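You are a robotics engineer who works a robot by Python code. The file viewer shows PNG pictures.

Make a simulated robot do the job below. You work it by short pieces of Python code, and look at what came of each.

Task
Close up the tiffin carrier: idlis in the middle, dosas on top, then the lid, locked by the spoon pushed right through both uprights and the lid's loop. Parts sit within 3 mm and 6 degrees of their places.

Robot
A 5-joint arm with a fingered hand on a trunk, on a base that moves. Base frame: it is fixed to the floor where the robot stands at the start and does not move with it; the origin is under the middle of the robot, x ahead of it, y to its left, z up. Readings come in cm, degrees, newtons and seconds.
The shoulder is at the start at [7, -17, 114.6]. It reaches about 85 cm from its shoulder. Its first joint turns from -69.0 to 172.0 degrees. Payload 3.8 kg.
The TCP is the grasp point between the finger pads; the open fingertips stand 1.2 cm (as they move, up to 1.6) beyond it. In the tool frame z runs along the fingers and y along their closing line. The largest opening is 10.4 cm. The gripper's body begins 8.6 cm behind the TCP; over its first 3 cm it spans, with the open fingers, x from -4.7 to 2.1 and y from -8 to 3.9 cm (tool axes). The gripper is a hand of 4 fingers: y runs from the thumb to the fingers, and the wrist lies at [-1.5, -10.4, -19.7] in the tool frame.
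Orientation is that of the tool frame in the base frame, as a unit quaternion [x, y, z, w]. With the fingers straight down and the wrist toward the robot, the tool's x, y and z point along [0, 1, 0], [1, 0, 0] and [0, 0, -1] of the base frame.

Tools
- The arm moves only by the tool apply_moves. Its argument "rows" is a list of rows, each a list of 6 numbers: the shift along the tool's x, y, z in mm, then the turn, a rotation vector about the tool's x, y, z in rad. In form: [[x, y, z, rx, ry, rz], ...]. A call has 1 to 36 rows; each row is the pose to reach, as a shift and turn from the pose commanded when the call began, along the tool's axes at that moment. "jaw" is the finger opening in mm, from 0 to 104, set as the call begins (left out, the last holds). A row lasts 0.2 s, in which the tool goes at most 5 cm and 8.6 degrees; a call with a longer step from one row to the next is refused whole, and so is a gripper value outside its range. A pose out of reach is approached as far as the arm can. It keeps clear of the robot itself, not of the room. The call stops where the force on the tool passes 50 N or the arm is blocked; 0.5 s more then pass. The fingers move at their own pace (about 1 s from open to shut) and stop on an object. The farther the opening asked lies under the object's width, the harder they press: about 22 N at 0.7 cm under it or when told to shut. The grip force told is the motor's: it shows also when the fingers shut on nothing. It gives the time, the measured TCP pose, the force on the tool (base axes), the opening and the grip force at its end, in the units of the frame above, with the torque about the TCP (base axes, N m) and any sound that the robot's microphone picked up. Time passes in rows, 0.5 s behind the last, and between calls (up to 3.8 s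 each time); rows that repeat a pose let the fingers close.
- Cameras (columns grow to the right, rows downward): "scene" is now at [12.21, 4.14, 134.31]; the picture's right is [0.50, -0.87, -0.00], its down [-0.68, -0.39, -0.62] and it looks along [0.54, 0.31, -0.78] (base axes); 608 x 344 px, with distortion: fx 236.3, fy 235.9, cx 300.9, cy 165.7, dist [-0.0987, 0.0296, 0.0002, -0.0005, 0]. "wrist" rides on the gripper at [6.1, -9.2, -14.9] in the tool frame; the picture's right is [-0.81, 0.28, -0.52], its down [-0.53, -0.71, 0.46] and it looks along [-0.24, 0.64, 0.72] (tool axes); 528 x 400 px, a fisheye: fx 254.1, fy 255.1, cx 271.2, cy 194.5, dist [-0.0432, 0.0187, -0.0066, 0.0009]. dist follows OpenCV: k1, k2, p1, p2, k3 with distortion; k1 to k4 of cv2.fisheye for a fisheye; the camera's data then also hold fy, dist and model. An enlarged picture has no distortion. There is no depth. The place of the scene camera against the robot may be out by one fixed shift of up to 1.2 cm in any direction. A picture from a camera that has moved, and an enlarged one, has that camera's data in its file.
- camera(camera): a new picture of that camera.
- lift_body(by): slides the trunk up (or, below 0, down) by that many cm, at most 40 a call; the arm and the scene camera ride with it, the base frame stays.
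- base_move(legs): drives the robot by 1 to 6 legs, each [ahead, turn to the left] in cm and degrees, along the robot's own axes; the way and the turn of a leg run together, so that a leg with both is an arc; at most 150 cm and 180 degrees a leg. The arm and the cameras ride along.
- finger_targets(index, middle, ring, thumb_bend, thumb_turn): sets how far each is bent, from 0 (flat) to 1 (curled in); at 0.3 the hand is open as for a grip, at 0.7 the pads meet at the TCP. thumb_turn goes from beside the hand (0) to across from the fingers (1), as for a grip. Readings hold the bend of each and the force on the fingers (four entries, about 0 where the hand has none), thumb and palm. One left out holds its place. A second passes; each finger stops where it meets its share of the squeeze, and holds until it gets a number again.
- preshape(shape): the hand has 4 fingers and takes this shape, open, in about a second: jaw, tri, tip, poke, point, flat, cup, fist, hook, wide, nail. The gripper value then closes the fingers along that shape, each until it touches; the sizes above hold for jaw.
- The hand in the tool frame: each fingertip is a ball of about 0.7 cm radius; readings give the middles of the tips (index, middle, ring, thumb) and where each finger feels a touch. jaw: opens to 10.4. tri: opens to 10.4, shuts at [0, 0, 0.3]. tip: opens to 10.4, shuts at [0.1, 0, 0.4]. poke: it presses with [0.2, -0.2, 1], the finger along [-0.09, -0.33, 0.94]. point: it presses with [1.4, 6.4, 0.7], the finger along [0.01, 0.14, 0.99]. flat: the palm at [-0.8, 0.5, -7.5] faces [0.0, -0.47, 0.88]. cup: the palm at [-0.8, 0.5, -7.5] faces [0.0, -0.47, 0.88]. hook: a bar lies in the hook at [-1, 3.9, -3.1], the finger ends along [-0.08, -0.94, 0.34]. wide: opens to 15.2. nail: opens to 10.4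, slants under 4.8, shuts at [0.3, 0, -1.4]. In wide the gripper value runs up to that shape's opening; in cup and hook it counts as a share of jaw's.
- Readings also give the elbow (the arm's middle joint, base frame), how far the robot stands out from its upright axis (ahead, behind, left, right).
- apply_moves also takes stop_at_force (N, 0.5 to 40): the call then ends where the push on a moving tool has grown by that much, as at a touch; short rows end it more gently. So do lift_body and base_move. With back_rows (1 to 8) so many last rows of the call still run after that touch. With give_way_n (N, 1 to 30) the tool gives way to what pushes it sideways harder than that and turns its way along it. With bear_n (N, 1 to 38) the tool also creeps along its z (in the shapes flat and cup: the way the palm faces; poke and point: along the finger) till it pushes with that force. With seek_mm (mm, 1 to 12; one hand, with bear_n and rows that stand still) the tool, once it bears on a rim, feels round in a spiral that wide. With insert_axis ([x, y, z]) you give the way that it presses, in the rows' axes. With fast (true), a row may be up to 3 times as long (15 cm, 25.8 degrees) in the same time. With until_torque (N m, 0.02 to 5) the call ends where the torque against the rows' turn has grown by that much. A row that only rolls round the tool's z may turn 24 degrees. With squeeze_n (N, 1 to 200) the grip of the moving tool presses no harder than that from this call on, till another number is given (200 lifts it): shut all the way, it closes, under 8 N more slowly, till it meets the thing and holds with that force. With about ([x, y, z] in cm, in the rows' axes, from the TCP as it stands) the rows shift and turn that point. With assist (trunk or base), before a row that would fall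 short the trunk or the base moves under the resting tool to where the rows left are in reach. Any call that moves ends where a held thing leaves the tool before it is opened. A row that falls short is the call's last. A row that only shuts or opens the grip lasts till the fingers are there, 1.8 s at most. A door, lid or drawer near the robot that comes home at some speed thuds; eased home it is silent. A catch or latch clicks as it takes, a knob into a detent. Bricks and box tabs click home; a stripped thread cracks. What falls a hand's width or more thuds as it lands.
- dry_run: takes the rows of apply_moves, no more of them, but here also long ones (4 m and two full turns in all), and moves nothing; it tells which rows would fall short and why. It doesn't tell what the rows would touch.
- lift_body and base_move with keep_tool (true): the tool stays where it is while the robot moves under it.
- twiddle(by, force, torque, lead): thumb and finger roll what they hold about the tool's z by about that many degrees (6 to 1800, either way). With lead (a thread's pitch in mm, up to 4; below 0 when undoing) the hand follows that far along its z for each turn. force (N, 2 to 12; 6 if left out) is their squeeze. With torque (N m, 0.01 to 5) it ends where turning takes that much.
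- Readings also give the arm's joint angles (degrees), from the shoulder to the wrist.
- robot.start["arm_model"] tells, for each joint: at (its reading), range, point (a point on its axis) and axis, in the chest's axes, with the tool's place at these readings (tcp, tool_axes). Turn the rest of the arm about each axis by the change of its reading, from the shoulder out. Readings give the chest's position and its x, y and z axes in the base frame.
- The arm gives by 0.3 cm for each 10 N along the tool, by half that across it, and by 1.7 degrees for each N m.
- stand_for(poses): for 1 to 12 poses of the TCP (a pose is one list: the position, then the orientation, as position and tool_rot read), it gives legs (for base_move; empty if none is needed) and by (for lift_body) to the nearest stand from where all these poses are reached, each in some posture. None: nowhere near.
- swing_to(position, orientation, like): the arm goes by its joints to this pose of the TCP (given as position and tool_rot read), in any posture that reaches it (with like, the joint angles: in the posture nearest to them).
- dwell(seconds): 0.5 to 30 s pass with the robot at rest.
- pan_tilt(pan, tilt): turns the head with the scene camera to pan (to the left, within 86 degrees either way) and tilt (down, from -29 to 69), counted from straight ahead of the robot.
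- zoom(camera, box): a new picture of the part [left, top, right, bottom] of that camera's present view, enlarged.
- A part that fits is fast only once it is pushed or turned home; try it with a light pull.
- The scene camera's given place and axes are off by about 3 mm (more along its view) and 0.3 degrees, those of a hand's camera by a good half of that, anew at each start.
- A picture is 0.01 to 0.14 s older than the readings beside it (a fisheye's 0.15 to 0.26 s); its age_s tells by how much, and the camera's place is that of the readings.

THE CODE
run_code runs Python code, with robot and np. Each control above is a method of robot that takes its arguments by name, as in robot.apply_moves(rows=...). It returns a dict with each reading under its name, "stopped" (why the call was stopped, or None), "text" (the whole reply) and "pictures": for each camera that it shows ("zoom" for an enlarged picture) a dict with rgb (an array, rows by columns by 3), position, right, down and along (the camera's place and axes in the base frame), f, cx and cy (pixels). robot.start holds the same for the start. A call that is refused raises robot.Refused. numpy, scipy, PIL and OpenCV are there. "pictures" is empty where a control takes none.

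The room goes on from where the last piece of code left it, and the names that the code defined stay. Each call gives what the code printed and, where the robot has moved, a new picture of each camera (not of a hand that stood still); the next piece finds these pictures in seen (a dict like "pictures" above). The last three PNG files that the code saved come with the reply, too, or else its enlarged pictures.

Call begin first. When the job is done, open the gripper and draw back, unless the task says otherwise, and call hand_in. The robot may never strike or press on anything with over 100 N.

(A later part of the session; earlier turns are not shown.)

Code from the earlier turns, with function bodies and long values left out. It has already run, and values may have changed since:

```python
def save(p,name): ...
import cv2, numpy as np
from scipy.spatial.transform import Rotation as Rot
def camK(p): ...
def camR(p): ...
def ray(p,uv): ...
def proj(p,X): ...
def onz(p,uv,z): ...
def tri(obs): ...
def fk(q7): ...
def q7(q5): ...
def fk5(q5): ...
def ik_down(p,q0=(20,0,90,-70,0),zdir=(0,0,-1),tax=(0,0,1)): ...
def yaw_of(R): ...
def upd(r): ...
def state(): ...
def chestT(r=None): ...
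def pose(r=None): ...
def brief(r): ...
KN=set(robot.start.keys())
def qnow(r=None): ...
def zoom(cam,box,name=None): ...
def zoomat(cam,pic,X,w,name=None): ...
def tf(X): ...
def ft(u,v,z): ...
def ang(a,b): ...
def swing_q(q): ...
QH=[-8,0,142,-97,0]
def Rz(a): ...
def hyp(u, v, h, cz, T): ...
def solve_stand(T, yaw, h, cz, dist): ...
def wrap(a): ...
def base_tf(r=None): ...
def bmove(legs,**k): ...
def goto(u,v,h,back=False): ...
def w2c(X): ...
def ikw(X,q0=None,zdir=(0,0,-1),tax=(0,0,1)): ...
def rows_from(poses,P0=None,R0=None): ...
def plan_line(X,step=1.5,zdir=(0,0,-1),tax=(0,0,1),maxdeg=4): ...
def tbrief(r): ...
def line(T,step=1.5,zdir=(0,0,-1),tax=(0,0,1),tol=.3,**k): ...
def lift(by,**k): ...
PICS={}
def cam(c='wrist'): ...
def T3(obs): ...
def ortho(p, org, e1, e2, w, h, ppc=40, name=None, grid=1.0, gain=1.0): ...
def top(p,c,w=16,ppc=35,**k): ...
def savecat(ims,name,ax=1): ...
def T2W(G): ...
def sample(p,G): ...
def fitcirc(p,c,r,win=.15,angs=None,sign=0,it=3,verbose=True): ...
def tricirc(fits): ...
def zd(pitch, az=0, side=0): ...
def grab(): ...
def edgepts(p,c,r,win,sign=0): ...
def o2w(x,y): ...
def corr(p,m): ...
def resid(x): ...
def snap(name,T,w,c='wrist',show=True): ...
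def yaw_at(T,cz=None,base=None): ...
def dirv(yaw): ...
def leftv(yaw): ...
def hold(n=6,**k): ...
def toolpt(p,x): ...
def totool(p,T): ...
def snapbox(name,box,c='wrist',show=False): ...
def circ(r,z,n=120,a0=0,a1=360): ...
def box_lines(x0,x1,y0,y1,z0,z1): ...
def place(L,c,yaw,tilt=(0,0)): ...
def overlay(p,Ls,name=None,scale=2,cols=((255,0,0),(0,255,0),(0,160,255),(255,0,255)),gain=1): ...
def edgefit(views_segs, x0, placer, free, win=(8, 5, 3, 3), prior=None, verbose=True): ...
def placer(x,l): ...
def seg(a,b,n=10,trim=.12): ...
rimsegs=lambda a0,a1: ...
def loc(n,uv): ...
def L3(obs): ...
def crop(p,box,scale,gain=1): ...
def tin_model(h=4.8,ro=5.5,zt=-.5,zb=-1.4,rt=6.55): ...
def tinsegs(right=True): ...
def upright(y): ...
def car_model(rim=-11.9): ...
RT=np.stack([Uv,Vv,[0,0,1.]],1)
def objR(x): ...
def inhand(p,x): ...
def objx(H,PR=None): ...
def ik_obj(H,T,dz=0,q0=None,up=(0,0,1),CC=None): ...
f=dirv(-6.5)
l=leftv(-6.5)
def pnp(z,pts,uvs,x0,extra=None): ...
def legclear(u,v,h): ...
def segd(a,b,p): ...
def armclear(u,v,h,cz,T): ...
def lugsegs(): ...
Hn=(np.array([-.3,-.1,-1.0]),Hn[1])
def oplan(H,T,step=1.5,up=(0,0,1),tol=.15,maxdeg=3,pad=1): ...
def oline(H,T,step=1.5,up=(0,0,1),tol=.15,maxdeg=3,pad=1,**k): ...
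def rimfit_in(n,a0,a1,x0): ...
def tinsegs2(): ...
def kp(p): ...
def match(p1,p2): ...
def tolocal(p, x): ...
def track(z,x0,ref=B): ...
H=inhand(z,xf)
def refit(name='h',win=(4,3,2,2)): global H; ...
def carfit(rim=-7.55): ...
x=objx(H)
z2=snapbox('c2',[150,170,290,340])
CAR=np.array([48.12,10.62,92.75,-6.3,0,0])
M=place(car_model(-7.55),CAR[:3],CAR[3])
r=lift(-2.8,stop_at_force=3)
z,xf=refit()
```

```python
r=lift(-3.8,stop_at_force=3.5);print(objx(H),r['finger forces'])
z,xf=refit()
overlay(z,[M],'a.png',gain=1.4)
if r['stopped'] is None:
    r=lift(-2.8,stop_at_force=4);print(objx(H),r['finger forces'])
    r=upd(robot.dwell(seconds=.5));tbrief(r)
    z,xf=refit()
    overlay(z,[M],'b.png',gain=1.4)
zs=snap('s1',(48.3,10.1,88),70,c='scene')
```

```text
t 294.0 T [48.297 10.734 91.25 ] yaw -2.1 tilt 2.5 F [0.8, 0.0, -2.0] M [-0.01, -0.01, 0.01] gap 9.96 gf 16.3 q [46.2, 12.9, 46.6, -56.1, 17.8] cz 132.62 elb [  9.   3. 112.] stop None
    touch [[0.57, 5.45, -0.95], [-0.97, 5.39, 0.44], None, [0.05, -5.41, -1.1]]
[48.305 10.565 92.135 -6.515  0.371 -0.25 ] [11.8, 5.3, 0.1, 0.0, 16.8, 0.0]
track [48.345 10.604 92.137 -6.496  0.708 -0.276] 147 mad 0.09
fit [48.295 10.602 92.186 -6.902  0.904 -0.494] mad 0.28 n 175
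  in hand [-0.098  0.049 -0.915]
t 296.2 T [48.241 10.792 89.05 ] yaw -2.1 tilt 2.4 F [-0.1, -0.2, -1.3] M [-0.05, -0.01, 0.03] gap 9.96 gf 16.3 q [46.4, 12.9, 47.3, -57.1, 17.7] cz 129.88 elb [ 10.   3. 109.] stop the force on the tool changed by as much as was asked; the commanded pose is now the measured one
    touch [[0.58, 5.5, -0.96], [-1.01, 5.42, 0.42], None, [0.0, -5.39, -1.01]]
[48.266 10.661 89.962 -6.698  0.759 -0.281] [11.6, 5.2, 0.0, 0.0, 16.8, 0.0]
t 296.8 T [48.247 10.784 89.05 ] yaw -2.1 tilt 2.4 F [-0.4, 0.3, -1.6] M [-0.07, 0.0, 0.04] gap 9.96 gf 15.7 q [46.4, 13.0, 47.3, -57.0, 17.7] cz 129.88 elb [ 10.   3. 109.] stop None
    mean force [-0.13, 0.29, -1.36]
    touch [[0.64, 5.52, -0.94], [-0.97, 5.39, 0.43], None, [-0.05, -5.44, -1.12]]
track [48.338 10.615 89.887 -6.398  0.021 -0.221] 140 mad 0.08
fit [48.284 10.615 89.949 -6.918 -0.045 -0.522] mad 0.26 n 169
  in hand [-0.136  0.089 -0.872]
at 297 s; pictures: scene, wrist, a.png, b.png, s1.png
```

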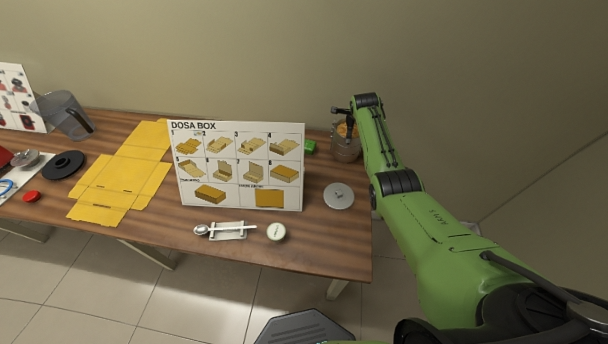

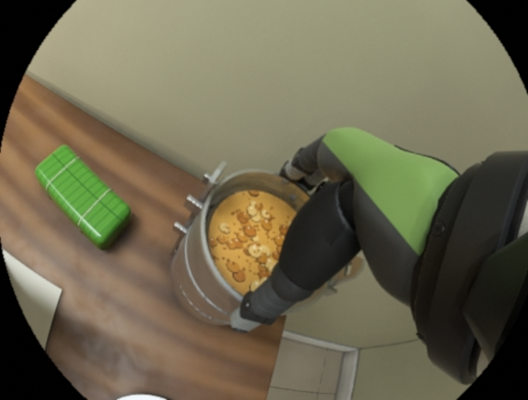

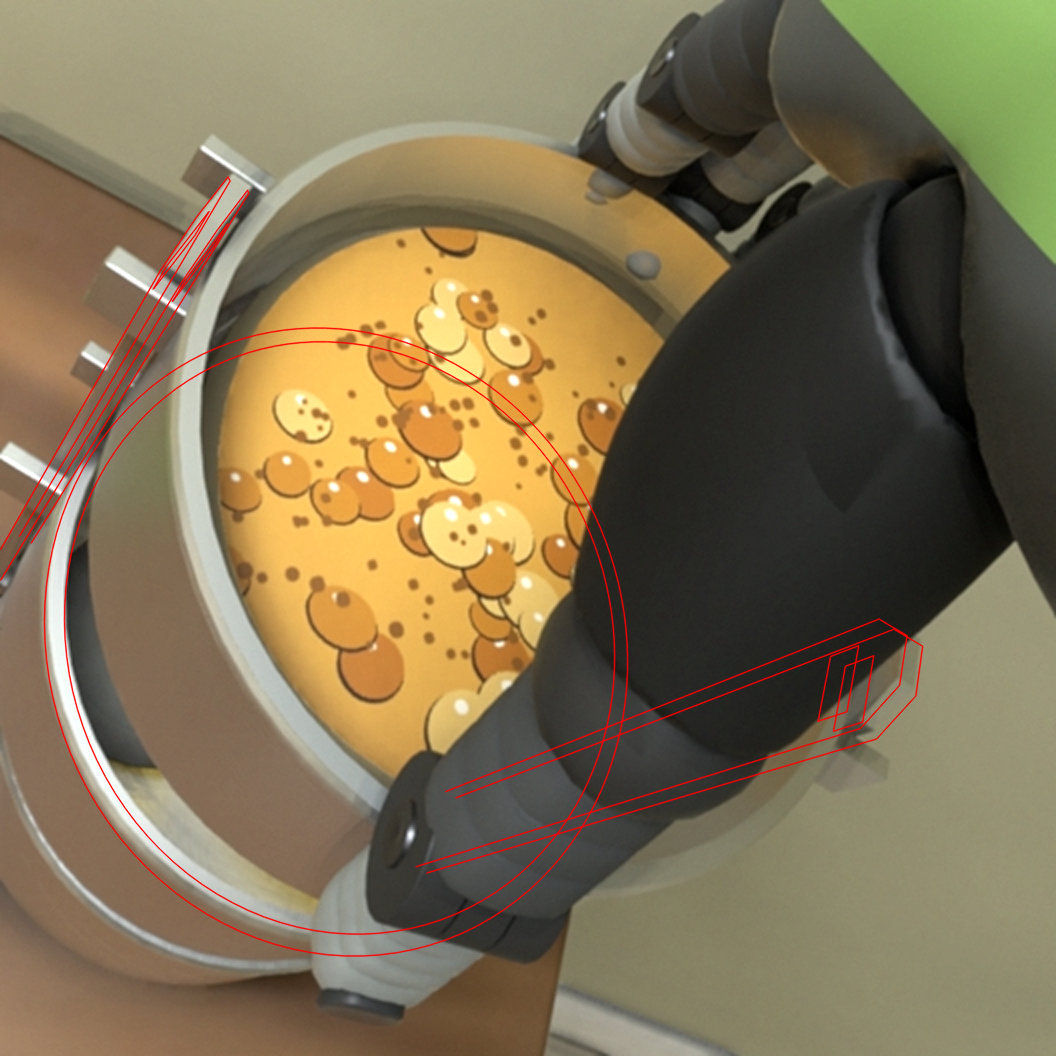

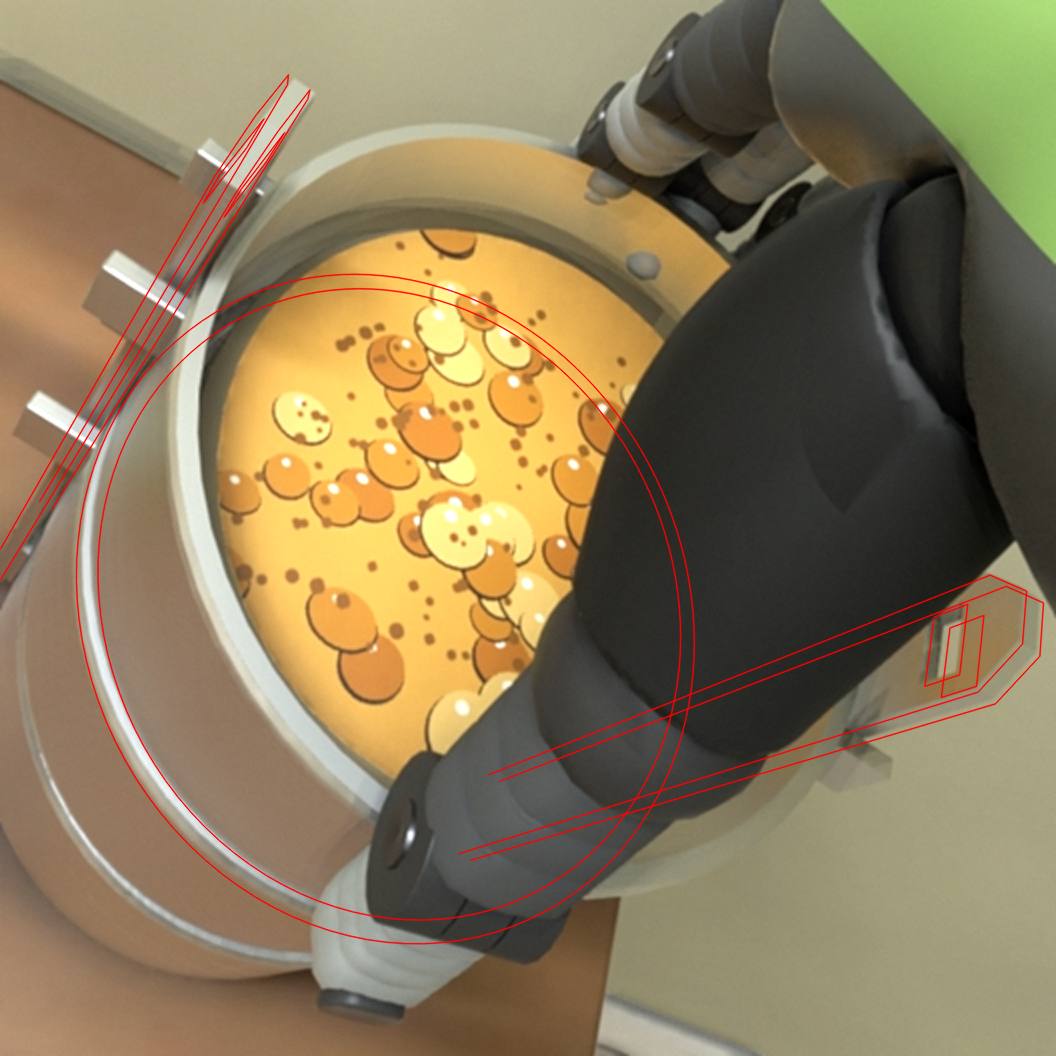

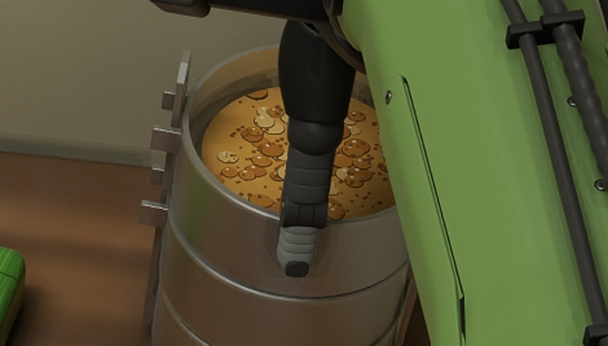

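```python
r=hold(6,jaw=130)
r=lift(9,stop_at_force=5)
def plan_line(X,step=1.5,zdir=(0,0,-1),tax=(0,0,1),maxdeg=4):
    P0,R0=pose();X=np.array(X,float);z0=R0@np.array(tax,float);z1=np.array(zdir,float);z1/=np.linalg.norm(z1)
    qs,e,Rs,_=ikw(P0,zdir=z0,tax=tax)
    q,e,R1,_=ikw(X,zdir=z1,tax=tax)
    dang=np.degrees(Rot.from_matrix(R0.T@R1).magnitude())
    n=int(np.clip(np.ceil(max(np.linalg.norm(X-P0)/step,dang/maxdeg)),1,35))
    q=qs;out=[];emax=0
    for i in range(1,n+1):
        s=i/n;z=z0*(1-s)+z1*s;z/=np.linalg.norm(z)
        q,e,R,pts=ikw(P0+(X-P0)*s,q0=q,zdir=z,tax=tax);emax=max(emax,e)
        out.append((P0+(X-P0)*s,R))
    return rows_from(out+[out[-1]],P0,Rs),emax,q
def line(T,step=1.5,zdir=(0,0,-1),tax=(0,0,1),tol=.3,**k):
    for attempt in range(2):
        rows,e,q=plan_line(ft(*T),step,zdir,tax)
        if e>tol: raise RuntimeError(f'IK err {e:.2f} q {q}')
        r=upd(robot.apply_moves(rows=rows,**k));tbrief(r)
        if not any('out of reach' in kk for kk in r): break
    if any('out of reach' in kk for kk in r): raise RuntimeError('short')
    return r
KN.add("joints allow a turn about the tool's z of");KN.add("joints allow a turn about the tool's z")
r=line((32,4,98),jaw=104,step=2)
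r=line((27,4,86),step=2)
k4=snap('k4',(48.2,10.4,86),170,show=False)
s3=snap('s3',(48.2,10.4,86),60,c='scene',show=False)
c0=np.array([48.15,10.5,85.5])
savecat([ortho(k4,c0-1.34*f,-l,(0,0,1),16,19,55,gain=1.5)],'a.png')
savecat([ortho(s3,c0-1.34*f,-l,(0,0,1),16,19,55,gain=1.7)],'b.png')
x2=edgefit([(k4,rimsegs(0,360))],[48.15,10.5,89.7,-7,0,0],placer,[0,1,2,4,5],win=(5,3,2))
```

```text
t 299.1 T [48.259 10.768 89.03 ] yaw -2.1 tilt 2.5 F [1.1, 0.1, 0.1] M [-0.03, 0.0, 0.01] gap 13.06 gf 0.0 q [46.3, 13.0, 47.3, -56.8, 17.8] cz 129.88 elb [ 10.   3. 109.] stop None
    mean force [-0.16, 0.1, -0.09]
    joints allow a turn about the tool's z of [0.0, 0.0]
   ff [0.0, 0.1, 0.0, 0.0, 0.1, 0.0] tips [[0.58, 7.22, -0.51], [-1.11, 7.22, -0.32], [-2.73, 7.19, -0.81], [-0.03, -7.29, -0.61]]
t 305.3 T [48.333 10.737 98.01 ] yaw -2.2 tilt 2.5 F [-0.2, 1.3, 0.7] M [0.01, 0.01, -0.01] gap 13.06 gf 0.1 q [46.4, 13.0, 47.4, -57.0, 17.7] cz 138.82 elb [ 10.   3. 118.] stop None
t 308.2 T [31.969  4.128 98.1  ] yaw -11.1 tilt 0.1 F [-1.1, -0.1, 0.2] M [0.0, 0.01, 0.01] gap 9.67 gf 0.1 q [14.2, 19.7, 101.0, -83.9, 32.9] cz 138.82 elb [ -3.  -6. 108.] stop None
t 310.3 T [27.07  3.95 85.84] yaw -2.9 tilt 0.0 F [-0.9, -1.5, 1.1] M [0.03, -0.01, -0.01] gap 9.67 gf 0.1 q [2.0, 16.9, 92.1, -60.8, 28.9] cz 138.82 elb [-10.  -7. 106.] stop None
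fit [48.153 10.59  89.792 -7.    -0.26  -0.304] mad 0.47 n 77
at 311 s; pictures: scene, wrist, a.png, b.png
```

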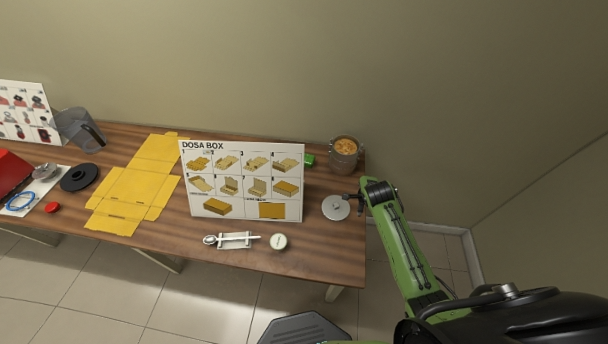

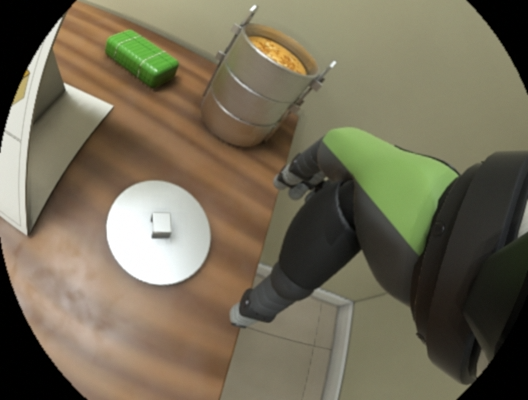

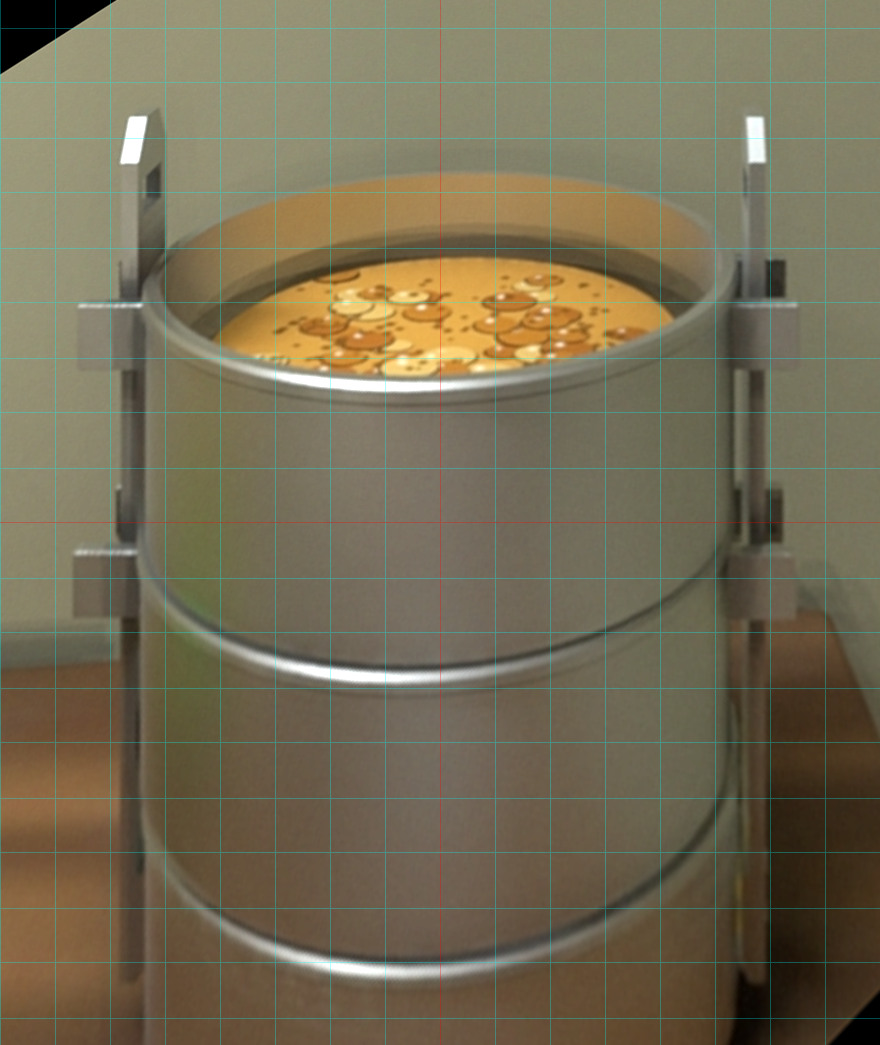

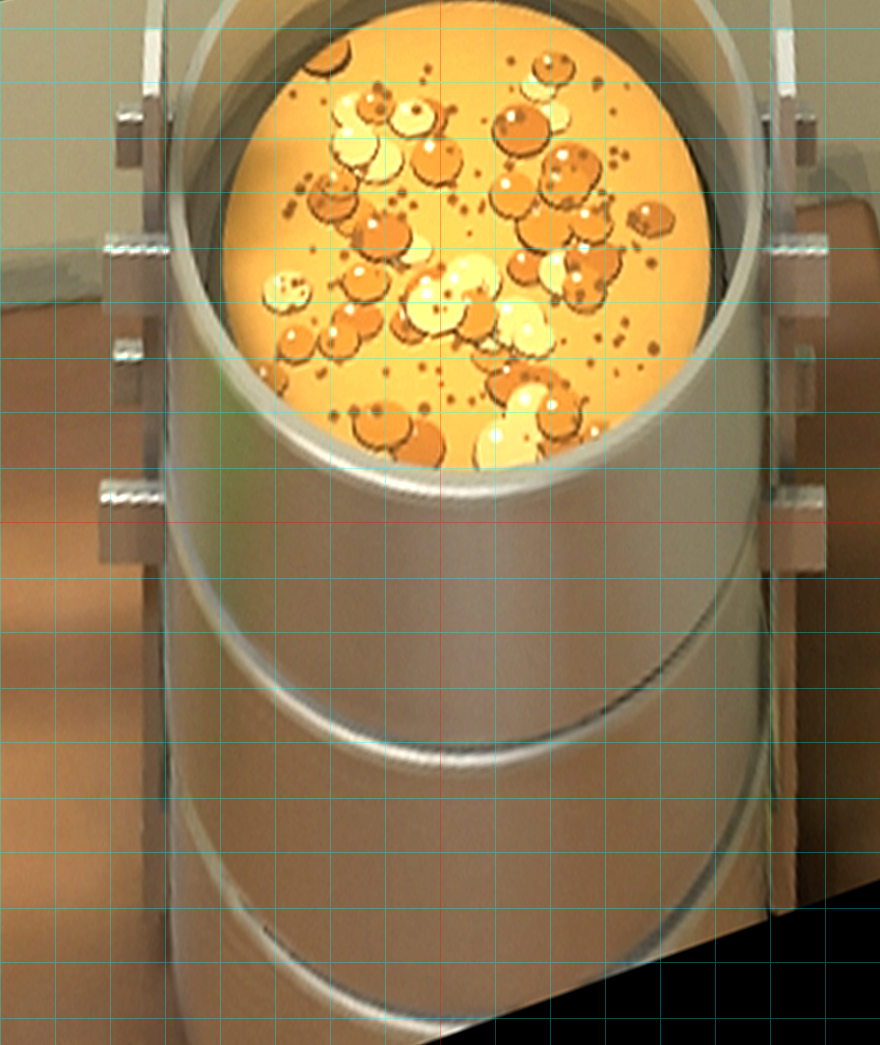

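```python
zl=snap('lid4',(27.2,11.6,77.5),130,show=False)
for sh in ('tip','nail','tri'):
    r=upd(robot.preshape(shape=sh));r=hold(6,jaw=20);print(sh,r['bend'])
    PICS['shape_'+sh]=snapbox('sh',[200,130,400,330])
savecat([PICS['shape_'+sh]['rgb'] for sh in ('tip','nail','tri')],'b.png')
def lid_model():
    # origin: centre of the lid's top face; y along the loop's hole
    return [circ(5.5,0)]+box_lines(-1,1,-.9,.9,0,2.0)
xl=edgefit([(zl,[circ(5.5,0,80)])],[27.22,11.6,76.5,30,0,0],placer,range(3),win=(6,4,2))
overlay(zl,[place(lid_model(),xl[:3],xl[3])],'a.png')
for b in [(-29,0,25),(-29,1,25),(-29,-1,28)]:
    print(b,legclear(*b),[yaw_at((27.2,11.6,78),cz,b)[:2] for cz in (120,126,132)])
for h in (45,50,55):
    b=(-29,0,h);print(b,legclear(*b),[yaw_at((48.2,10.5,91.4),cz,b)[:2] for cz in (120,126,132,138,143)])
```

```text
t 316.7 T [27.086  3.962 85.87 ] yaw -2.9 tilt 0.0 F [0.4, 0.3, -0.4] M [0.01, 0.01, -0.03] gap 2.0 gf 0.1 q [2.0, 16.9, 92.1, -60.9, 28.9] cz 138.82 elb [-10.  -7. 106.] stop None
    mean force [-0.02, 0.08, 0.02]
   ff [0.0, 0.1, 0.1, 0.0, 0.0, 0.0] tips [[0.07, 1.56, 0.41], [-0.9, -0.39, -4.69], [-2.48, -0.62, -5.5], [0.04, -1.84, 0.17]]
tip [0.62, 0.93, 0.95, 0.61, 1.0]
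t 320.6 T [27.086  3.962 85.87 ] yaw -2.9 tilt 0.0 F [-1.6, 0.0, -0.1] M [0.03, 0.02, 0.01] gap 2.07 gf 0.0 q [2.0, 16.9, 92.1, -60.9, 28.9] cz 138.82 elb [-10.  -7. 106.] stop None
    mean force [0.03, -0.13, 0.07]
   ff [0.1, 0.0, 0.0, 0.1, 0.0, 0.0] tips [[0.33, 1.78, -1.4], [-0.9, -0.39, -4.69], [-2.48, -0.62, -5.5], [0.24, -1.83, -1.51]]
nail [0.72, 0.93, 0.95, 0.5, 1.0]
t 324.1 T [27.086  3.962 85.87 ] yaw -2.9 tilt 0.0 F [-0.3, 0.2, 0.2] M [-0.03, -0.05, 0.01] gap 1.92 gf 0.2 q [2.0, 16.9, 92.1, -60.9, 28.9] cz 138.82 elb [-10.  -7. 106.] stop None
    mean force [-0.1, -0.11, -0.25]
   ff [0.0, 0.0, 0.1, 0.0, 0.0, 0.1] tips [[0.91, 1.76, 0.35], [-0.9, 1.67, 0.46], [-2.48, -0.62, -5.5], [-0.01, -1.71, 0.22]]
tri [0.62, 0.62, 0.95, 0.63, 1.0]
fit [27.267 11.497 76.59  30.     0.     0.   ] mad 0.01 n 80
(-29, 0, 25) [ 3.8 49. ] [(np.float64(29.1), np.float64(0.0)), (np.float64(28.7), np.float64(0.0)), (np.float64(28.3), np.float64(0.0))]
(-29, 1, 25) [ 3.4 48.9] [(np.float64(27.4), np.float64(0.0)), (np.float64(27.2), np.float64(0.0)), (np.float64(27.0), np.float64(0.0))]
(-29, -1, 28) [ 3.6 49. ] [(np.float64(28.3), np.float64(0.0)), (np.float64(28.3), np.float64(0.0)), (np.float64(28.3), np.float64(0.0))]
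(-29, 0, 45) [ 5.2 51. ] [(np.float64(-9.0), np.float64(0.0)), (np.float64(-7.6), np.float64(0.0)), (np.float64(-4.9), np.float64(0.0)), (np.float64(-1.3), np.float64(0.0)), (np.float64(2.4), np.float64(0.0))]
(-29, 0, 50) [ 5.4 51.1] [(np.float64(-18.4), np.float64(0.0)), (np.float64(-16.7), np.float64(0.0)), (np.float64(-13.1), np.float64(0.0)), (np.float64(-8.1), np.float64(0.0)), (np.float64(-3.3), np.float64(0.0))]
(-29, 0, 55) [ 5.4 50.1] [(np.float64(-30.1), np.float64(0.0)), (np.float64(-28.4), np.float64(0.0)), (np.float64(-23.9), np.float64(0.0)), (np.float64(-17.1), np.float64(0.0)), (np.float64(-10.4), np.float64(0.0))]
at 324 s; pictures: scene, wrist, b.png, a.png
```

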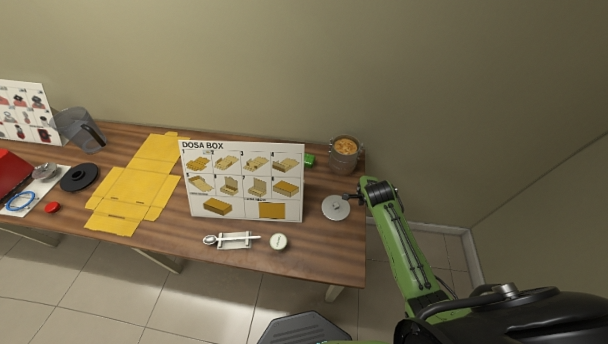

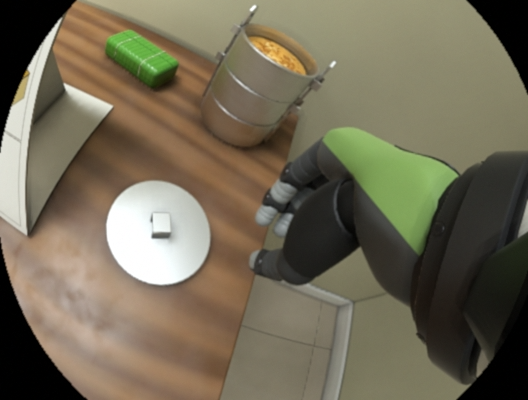

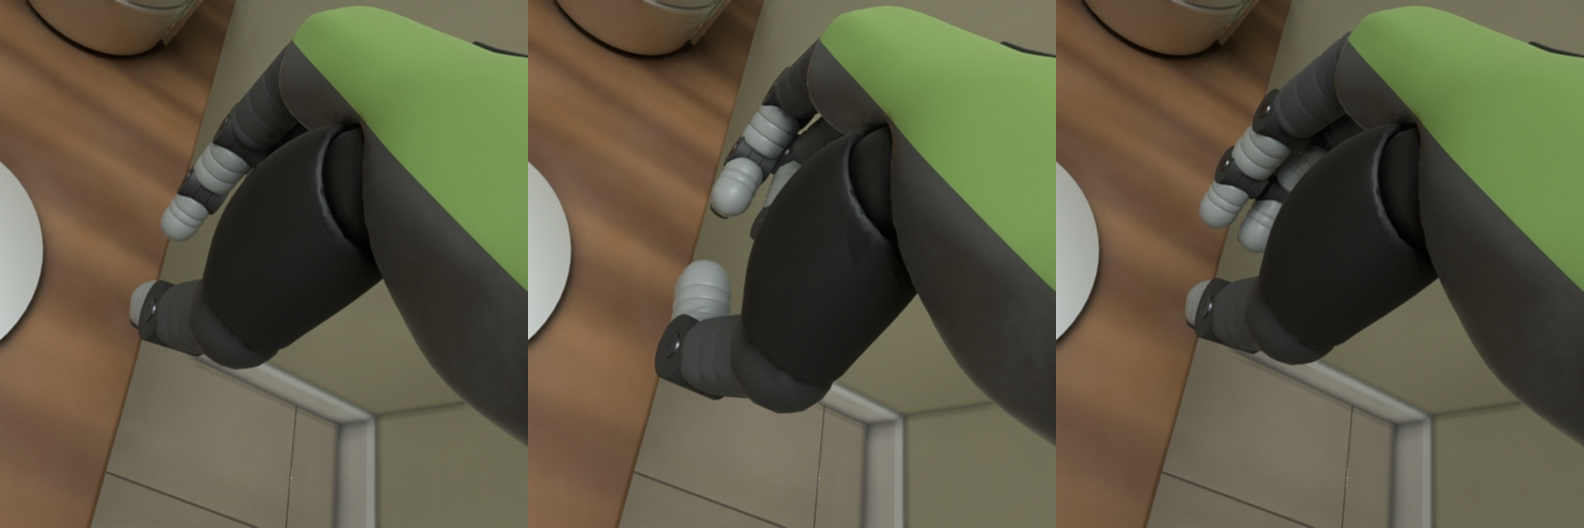

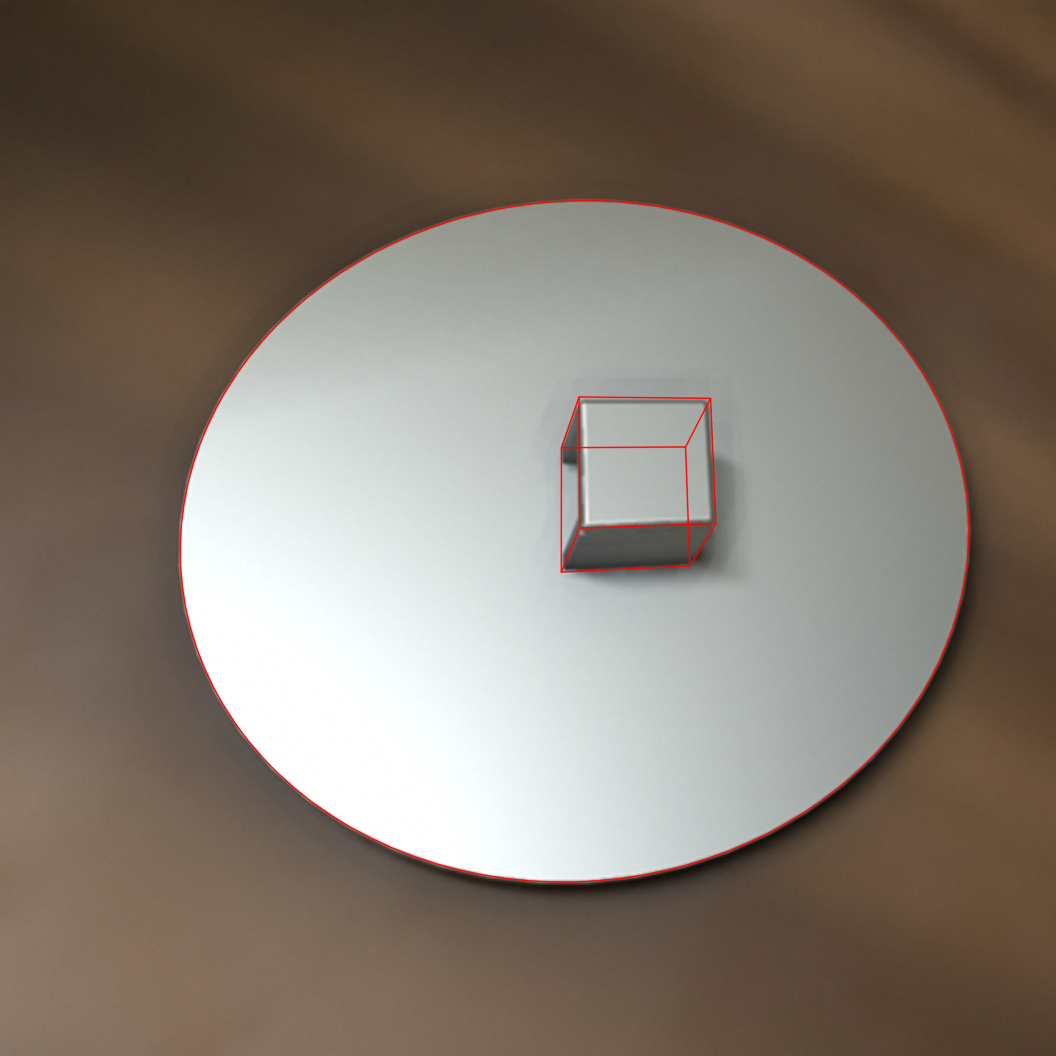

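```python
r=line((16,10,98),step=2,jaw=50)
swing_q(QH)
r=goto(-30,-1,25)
print([yaw_at((27.25,11.55,78),cz)[:2] for cz in (120,126,132)])
```

```text
t 326.5 T [15.999  9.984 97.96 ] yaw 9.5 tilt 0.2 F [-0.7, 0.0, -0.1] M [-0.02, 0.02, -0.05] gap 4.87 gf 0.0 q [-7.7, 9.9, 130.1, -86.3, 16.4] cz 138.82 elb [-17.  -5. 105.] stop None
t 327.6 P [ 53.85  13.51 102.58] yaw 74.3 tilt 0.2 F [1.1, 0.6, -0.4] M [0.0, 0.05, 0.02] gap 4.87 gf 0.0 q [-8.2, 0.0, 142.2, -96.9, -0.1] base [28.49, -18.97, 74.4] chestz 138.76 stop None
t 338.3 P [ 63.55   6.37 102.64] yaw 77.9 tilt 0.1 F [0.0, -0.6, 0.2] M [0.01, 0.03, 0.0] gap 4.87 gf 0.0 q [-8.1, -0.1, 142.2, -97.1, 0.0] base [40.75, -27.63, 77.9] chestz 138.65 stop None
   base(table) [-29.81  -0.97  25.1 ] chest [-29.976  -0.783 138.65 ]
[(np.float64(29.3), np.float64(0.0)), (np.float64(28.9), np.float64(0.0)), (np.float64(28.6), np.float64(0.0))]
at 338 s; pictures: scene, wrist
```

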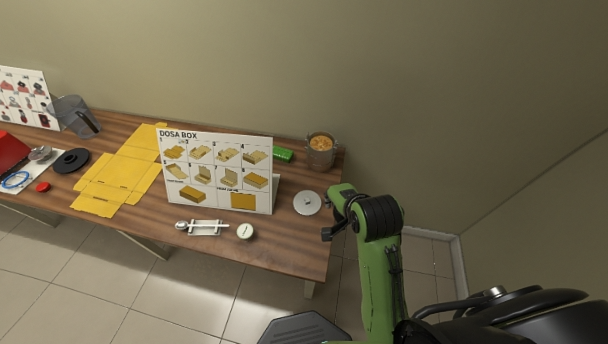

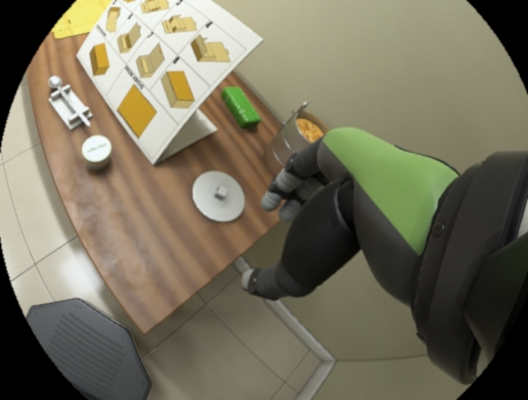

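```python
def balls(r=None):
    r=r or state();P,R=pose(r);L=[]
    p=cam_pos=P+R@np.array([6.1,-9.2,-14.9])
    for t in r['fingertips']:
        c=P+R@np.array(t);d=c-p;d/=np.linalg.norm(d);a=np.cross(d,[0,0,1]);a/=np.linalg.norm(a);b=np.cross(d,a)
        th=np.linspace(0,2*np.pi,40);L.append(tf(c+.7*(np.cos(th)[:,None]*a+np.sin(th)[:,None]*b)))
    return L
r=line((27.25,11.55,93),step=2)
r=lift(-10)
z=snapbox('l1',[160,150,360,350])
xl=edgefit([(z,[circ(5.5,0,60,20,185)])],xl,placer,range(3),win=(8,5,3,2))
overlay(z,[place(lid_model(),xl[:3],xl[3]),balls()],'a.png')
```

```text
t 341.1 T [27.16  11.589 93.08 ] yaw 29.3 tilt 0.2 F [0.0, -0.5, 0.4] M [0.03, -0.01, -0.05] gap 4.87 gf 0.0 q [15.2, -2.7, 92.9, -71.0, -4.5] cz 138.65 elb [ -6.  -7. 107.] stop None
t 342.8 T [27.023 11.422 83.08 ] yaw 29.3 tilt 0.2 F [0.2, 0.2, -0.3] M [0.01, 0.0, -0.04] gap 4.87 gf 0.0 q [15.1, -2.7, 93.0, -71.0, -4.5] cz 128.81 elb [-6. -7. 97.] stop None
fit [27.339 11.639 76.555 30.     0.     0.   ] mad 0.01 n 60
at 343 s; pictures: scene, wrist, a.png
```

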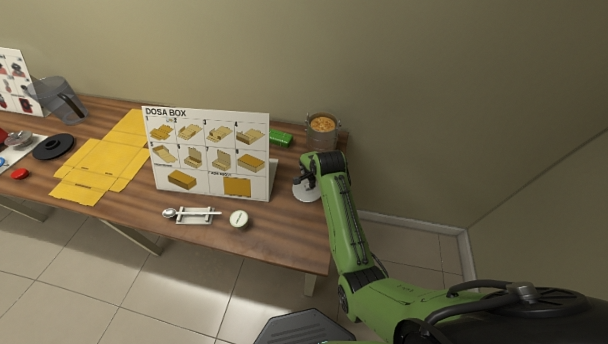

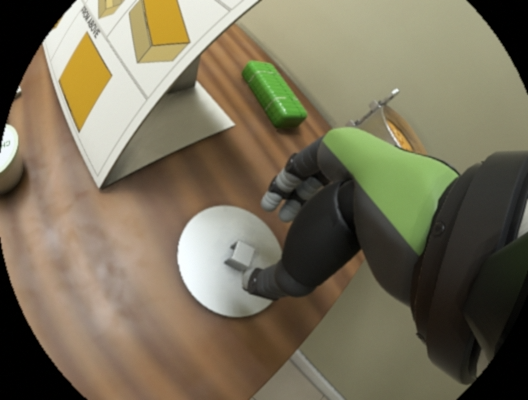

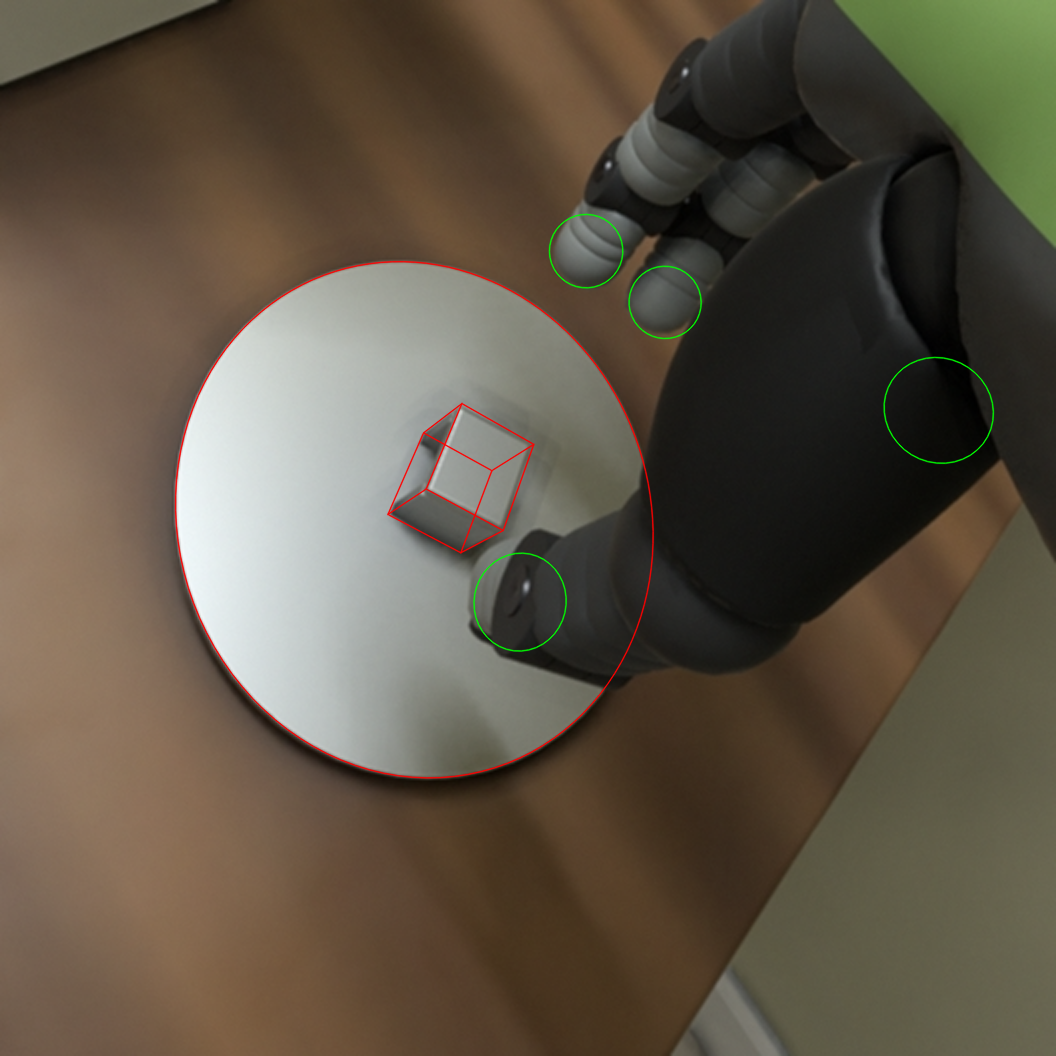

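```python
r=line((xl[0],xl[1],80.5),step=.7)
z=snapbox('l1',[160,150,360,350])
xl=edgefit([(z,[circ(5.5,0,60,20,185)])],xl,placer,range(3),win=(8,5,3,2))
print(totool(z,xl[:3]))
r=line((xl[0],xl[1],xl[2]+1.45),step=.5,stop_at_force=4)
z=snapbox('l1',[180,150,360,330])
xl=edgefit([(z,[circ(5.5,0,60,20,185)])],xl,placer,range(3),win=(8,5,3,2))
print(totool(z,xl[:3]))
overlay(z,[place(lid_model(),xl[:3],xl[3]),balls()],'a.png')
```

```text
t 344.1 T [27.449 11.67  80.48 ] yaw 28.8 tilt 0.2 F [-0.5, -0.6, -0.4] M [-0.02, -0.01, 0.01] gap 4.87 gf 0.1 q [15.0, -2.6, 87.8, -65.7, -4.0] cz 128.81 elb [-7. -7. 97.] stop None
fit [27.26  11.404 76.53  30.     0.     0.   ] mad 0.02 n 60
[[-0.151 -0.302  3.949]]
t 345.7 T [27.271 11.409 77.94 ] yaw 28.8 tilt 0.1 F [0.2, 0.4, 0.6] M [0.01, -0.01, -0.03] gap 4.87 gf 0.1 q [14.2, -2.3, 83.8, -61.1, -4.0] cz 128.81 elb [-7. -7. 97.] stop None
fit [27.539 11.6   76.339 30.     0.     0.   ] mad 0.02 n 60
[[0.041 0.327 1.601]]
at 346 s; pictures: scene, wrist, a.png
```

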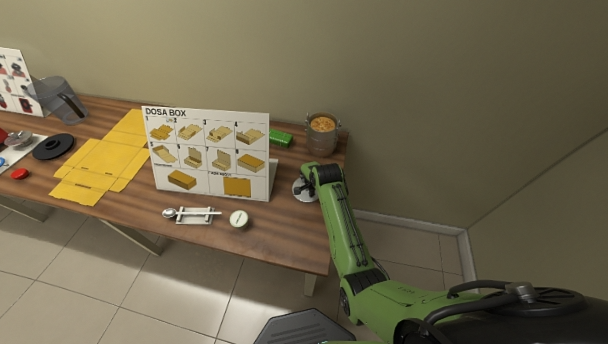

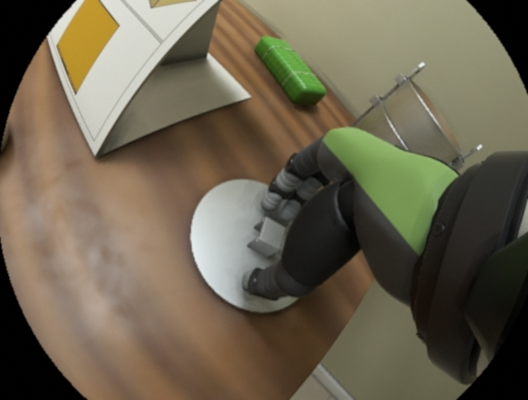

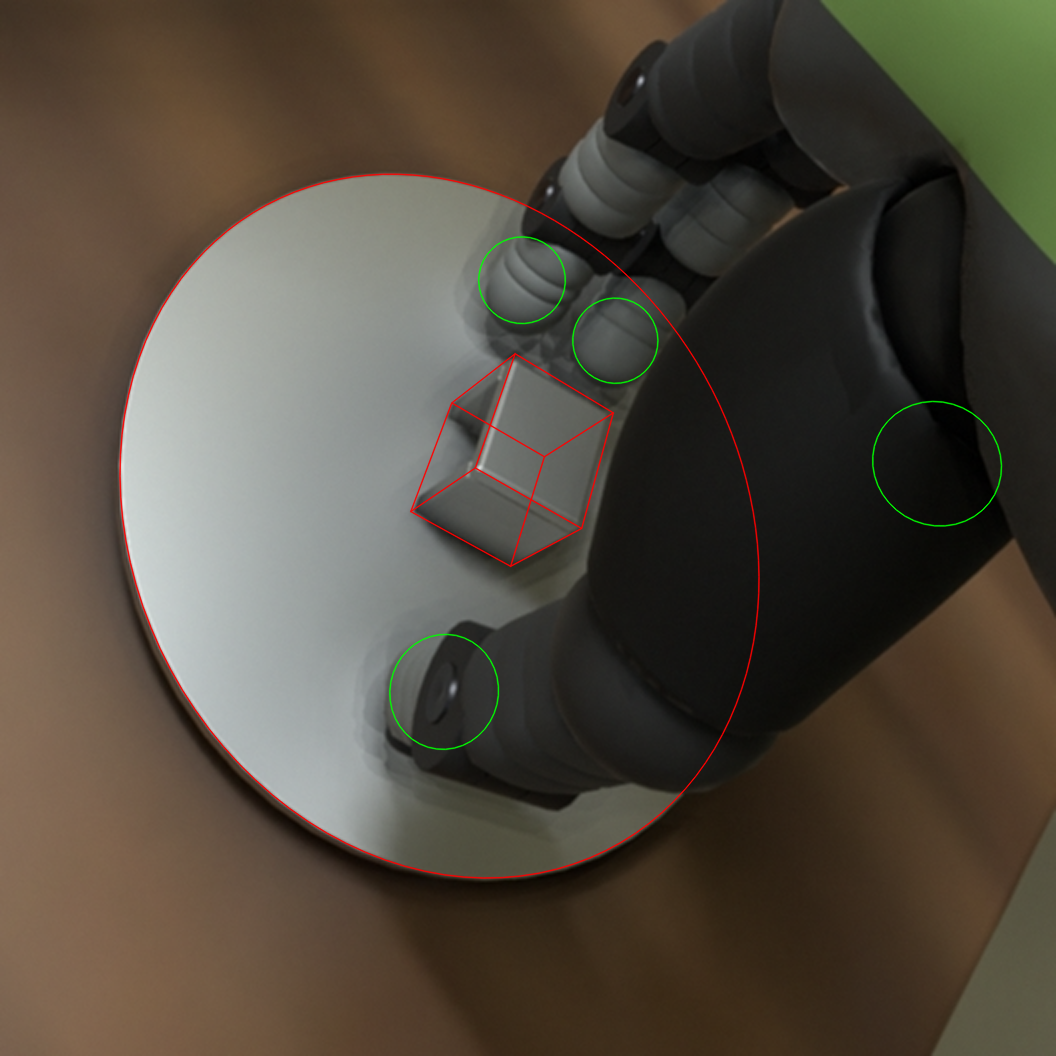

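```python
r=upd(robot.apply_moves(rows=[[0,2.5,1.2,0,0,0]]*2));tbrief(r)
r=hold(9,jaw=8,squeeze_n=9)
r=lift(2.5)
r=upd(robot.dwell(seconds=.5));tbrief(r);print(r['finger forces'],r['fingertips'])
z=snapbox('l1',[180,150,360,330])
H=(np.array([0,0,1.45]),Hn[1]@Rz(1))
def lidsegs(): return [circ(5.5,0,70,20,215),seg((1,.9,2),(-1,.9,2)),seg((1,.9,0),(1,.9,2)),seg((-1,.9,0),(-1,.9,2))]
xl=edgefit([(z,[circ(5.5,0,70,20,165)])],objx(H),placer,range(3),win=(12,8,5,3,2))
print(totool(z,xl[:3]))
overlay(z,[place(lid_model(),xl[:3],xl[3],xl[4:])],'a.png')
```

```text
t 346.4 T [27.522 11.575 78.03 ] yaw 28.8 tilt 0.2 F [-0.4, 0.9, 2.0] M [0.0, 0.0, -0.01] gap 4.87 gf 0.1 q [14.6, -2.4, 83.1, -60.7, -4.0] cz 128.81 elb [-7. -7. 97.] stop None
    touch [[1.33, 3.28, 1.17], [-1.3, 3.05, 1.23], None, [0.44, -3.72, 1.2]]
t 348.5 T [27.566 11.583 78.04 ] yaw 28.8 tilt 0.2 F [0.7, 0.6, 2.3] M [-0.01, -0.01, 0.0] gap 1.56 gf 9.1 q [14.7, -2.3, 83.0, -60.7, -4.0] cz 128.81 elb [-7. -7. 97.] stop None
    mean force [0.24, -0.02, 2.99]
    touch [[0.94, 0.89, 0.35], [-0.68, 0.98, 0.49], None, [0.16, -1.21, 0.41]]
   ff [4.7, 5.7, 0.0, 0.1, 10.3, 0.0] tips [[0.95, 1.4, 0.39], [-0.8, 1.39, 0.38], [-2.54, -0.64, -6.39], [-0.08, -1.57, 0.3]]
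t 349.5 T [27.512 11.505 80.29 ] yaw 28.8 tilt 0.1 F [0.4, 0.2, -0.7] M [-0.02, 0.02, 0.0] gap 1.51 gf 9.1 q [14.6, -2.4, 83.6, -61.3, -4.0] cz 131.05 elb [-7. -7. 99.] stop None
    touch [[0.8, 0.9, 0.42], [-0.76, 0.93, 0.38], None, [0.18, -1.26, 0.47]]
t 350.0 T [27.534 11.509 80.26 ] yaw 28.8 tilt 0.1 F [-0.5, 0.3, -0.9] M [-0.02, 0.0, -0.04] gap 1.51 gf 8.8 q [14.6, -2.4, 83.5, -61.2, -4.0] cz 131.05 elb [-7. -7. 99.] stop None
    mean force [0.11, -0.29, -0.46]
    touch [[0.91, 0.94, 0.44], [-0.72, 0.93, 0.39], None, [0.1, -1.21, 0.41]]
[4.1, 4.7, 0.1, 0.0, 9.7, 0.1] [[0.95, 1.4, 0.39], [-0.8, 1.39, 0.38], [-2.45, -0.59, -6.52], [-0.08, -1.57, 0.3]]
fit [27.287 11.56  78.932 29.825 -0.114 -0.006] mad 0.24 n 70
[[ 0.167 -0.192  1.328]]
at 350 s; pictures: scene, wrist, a.png
```

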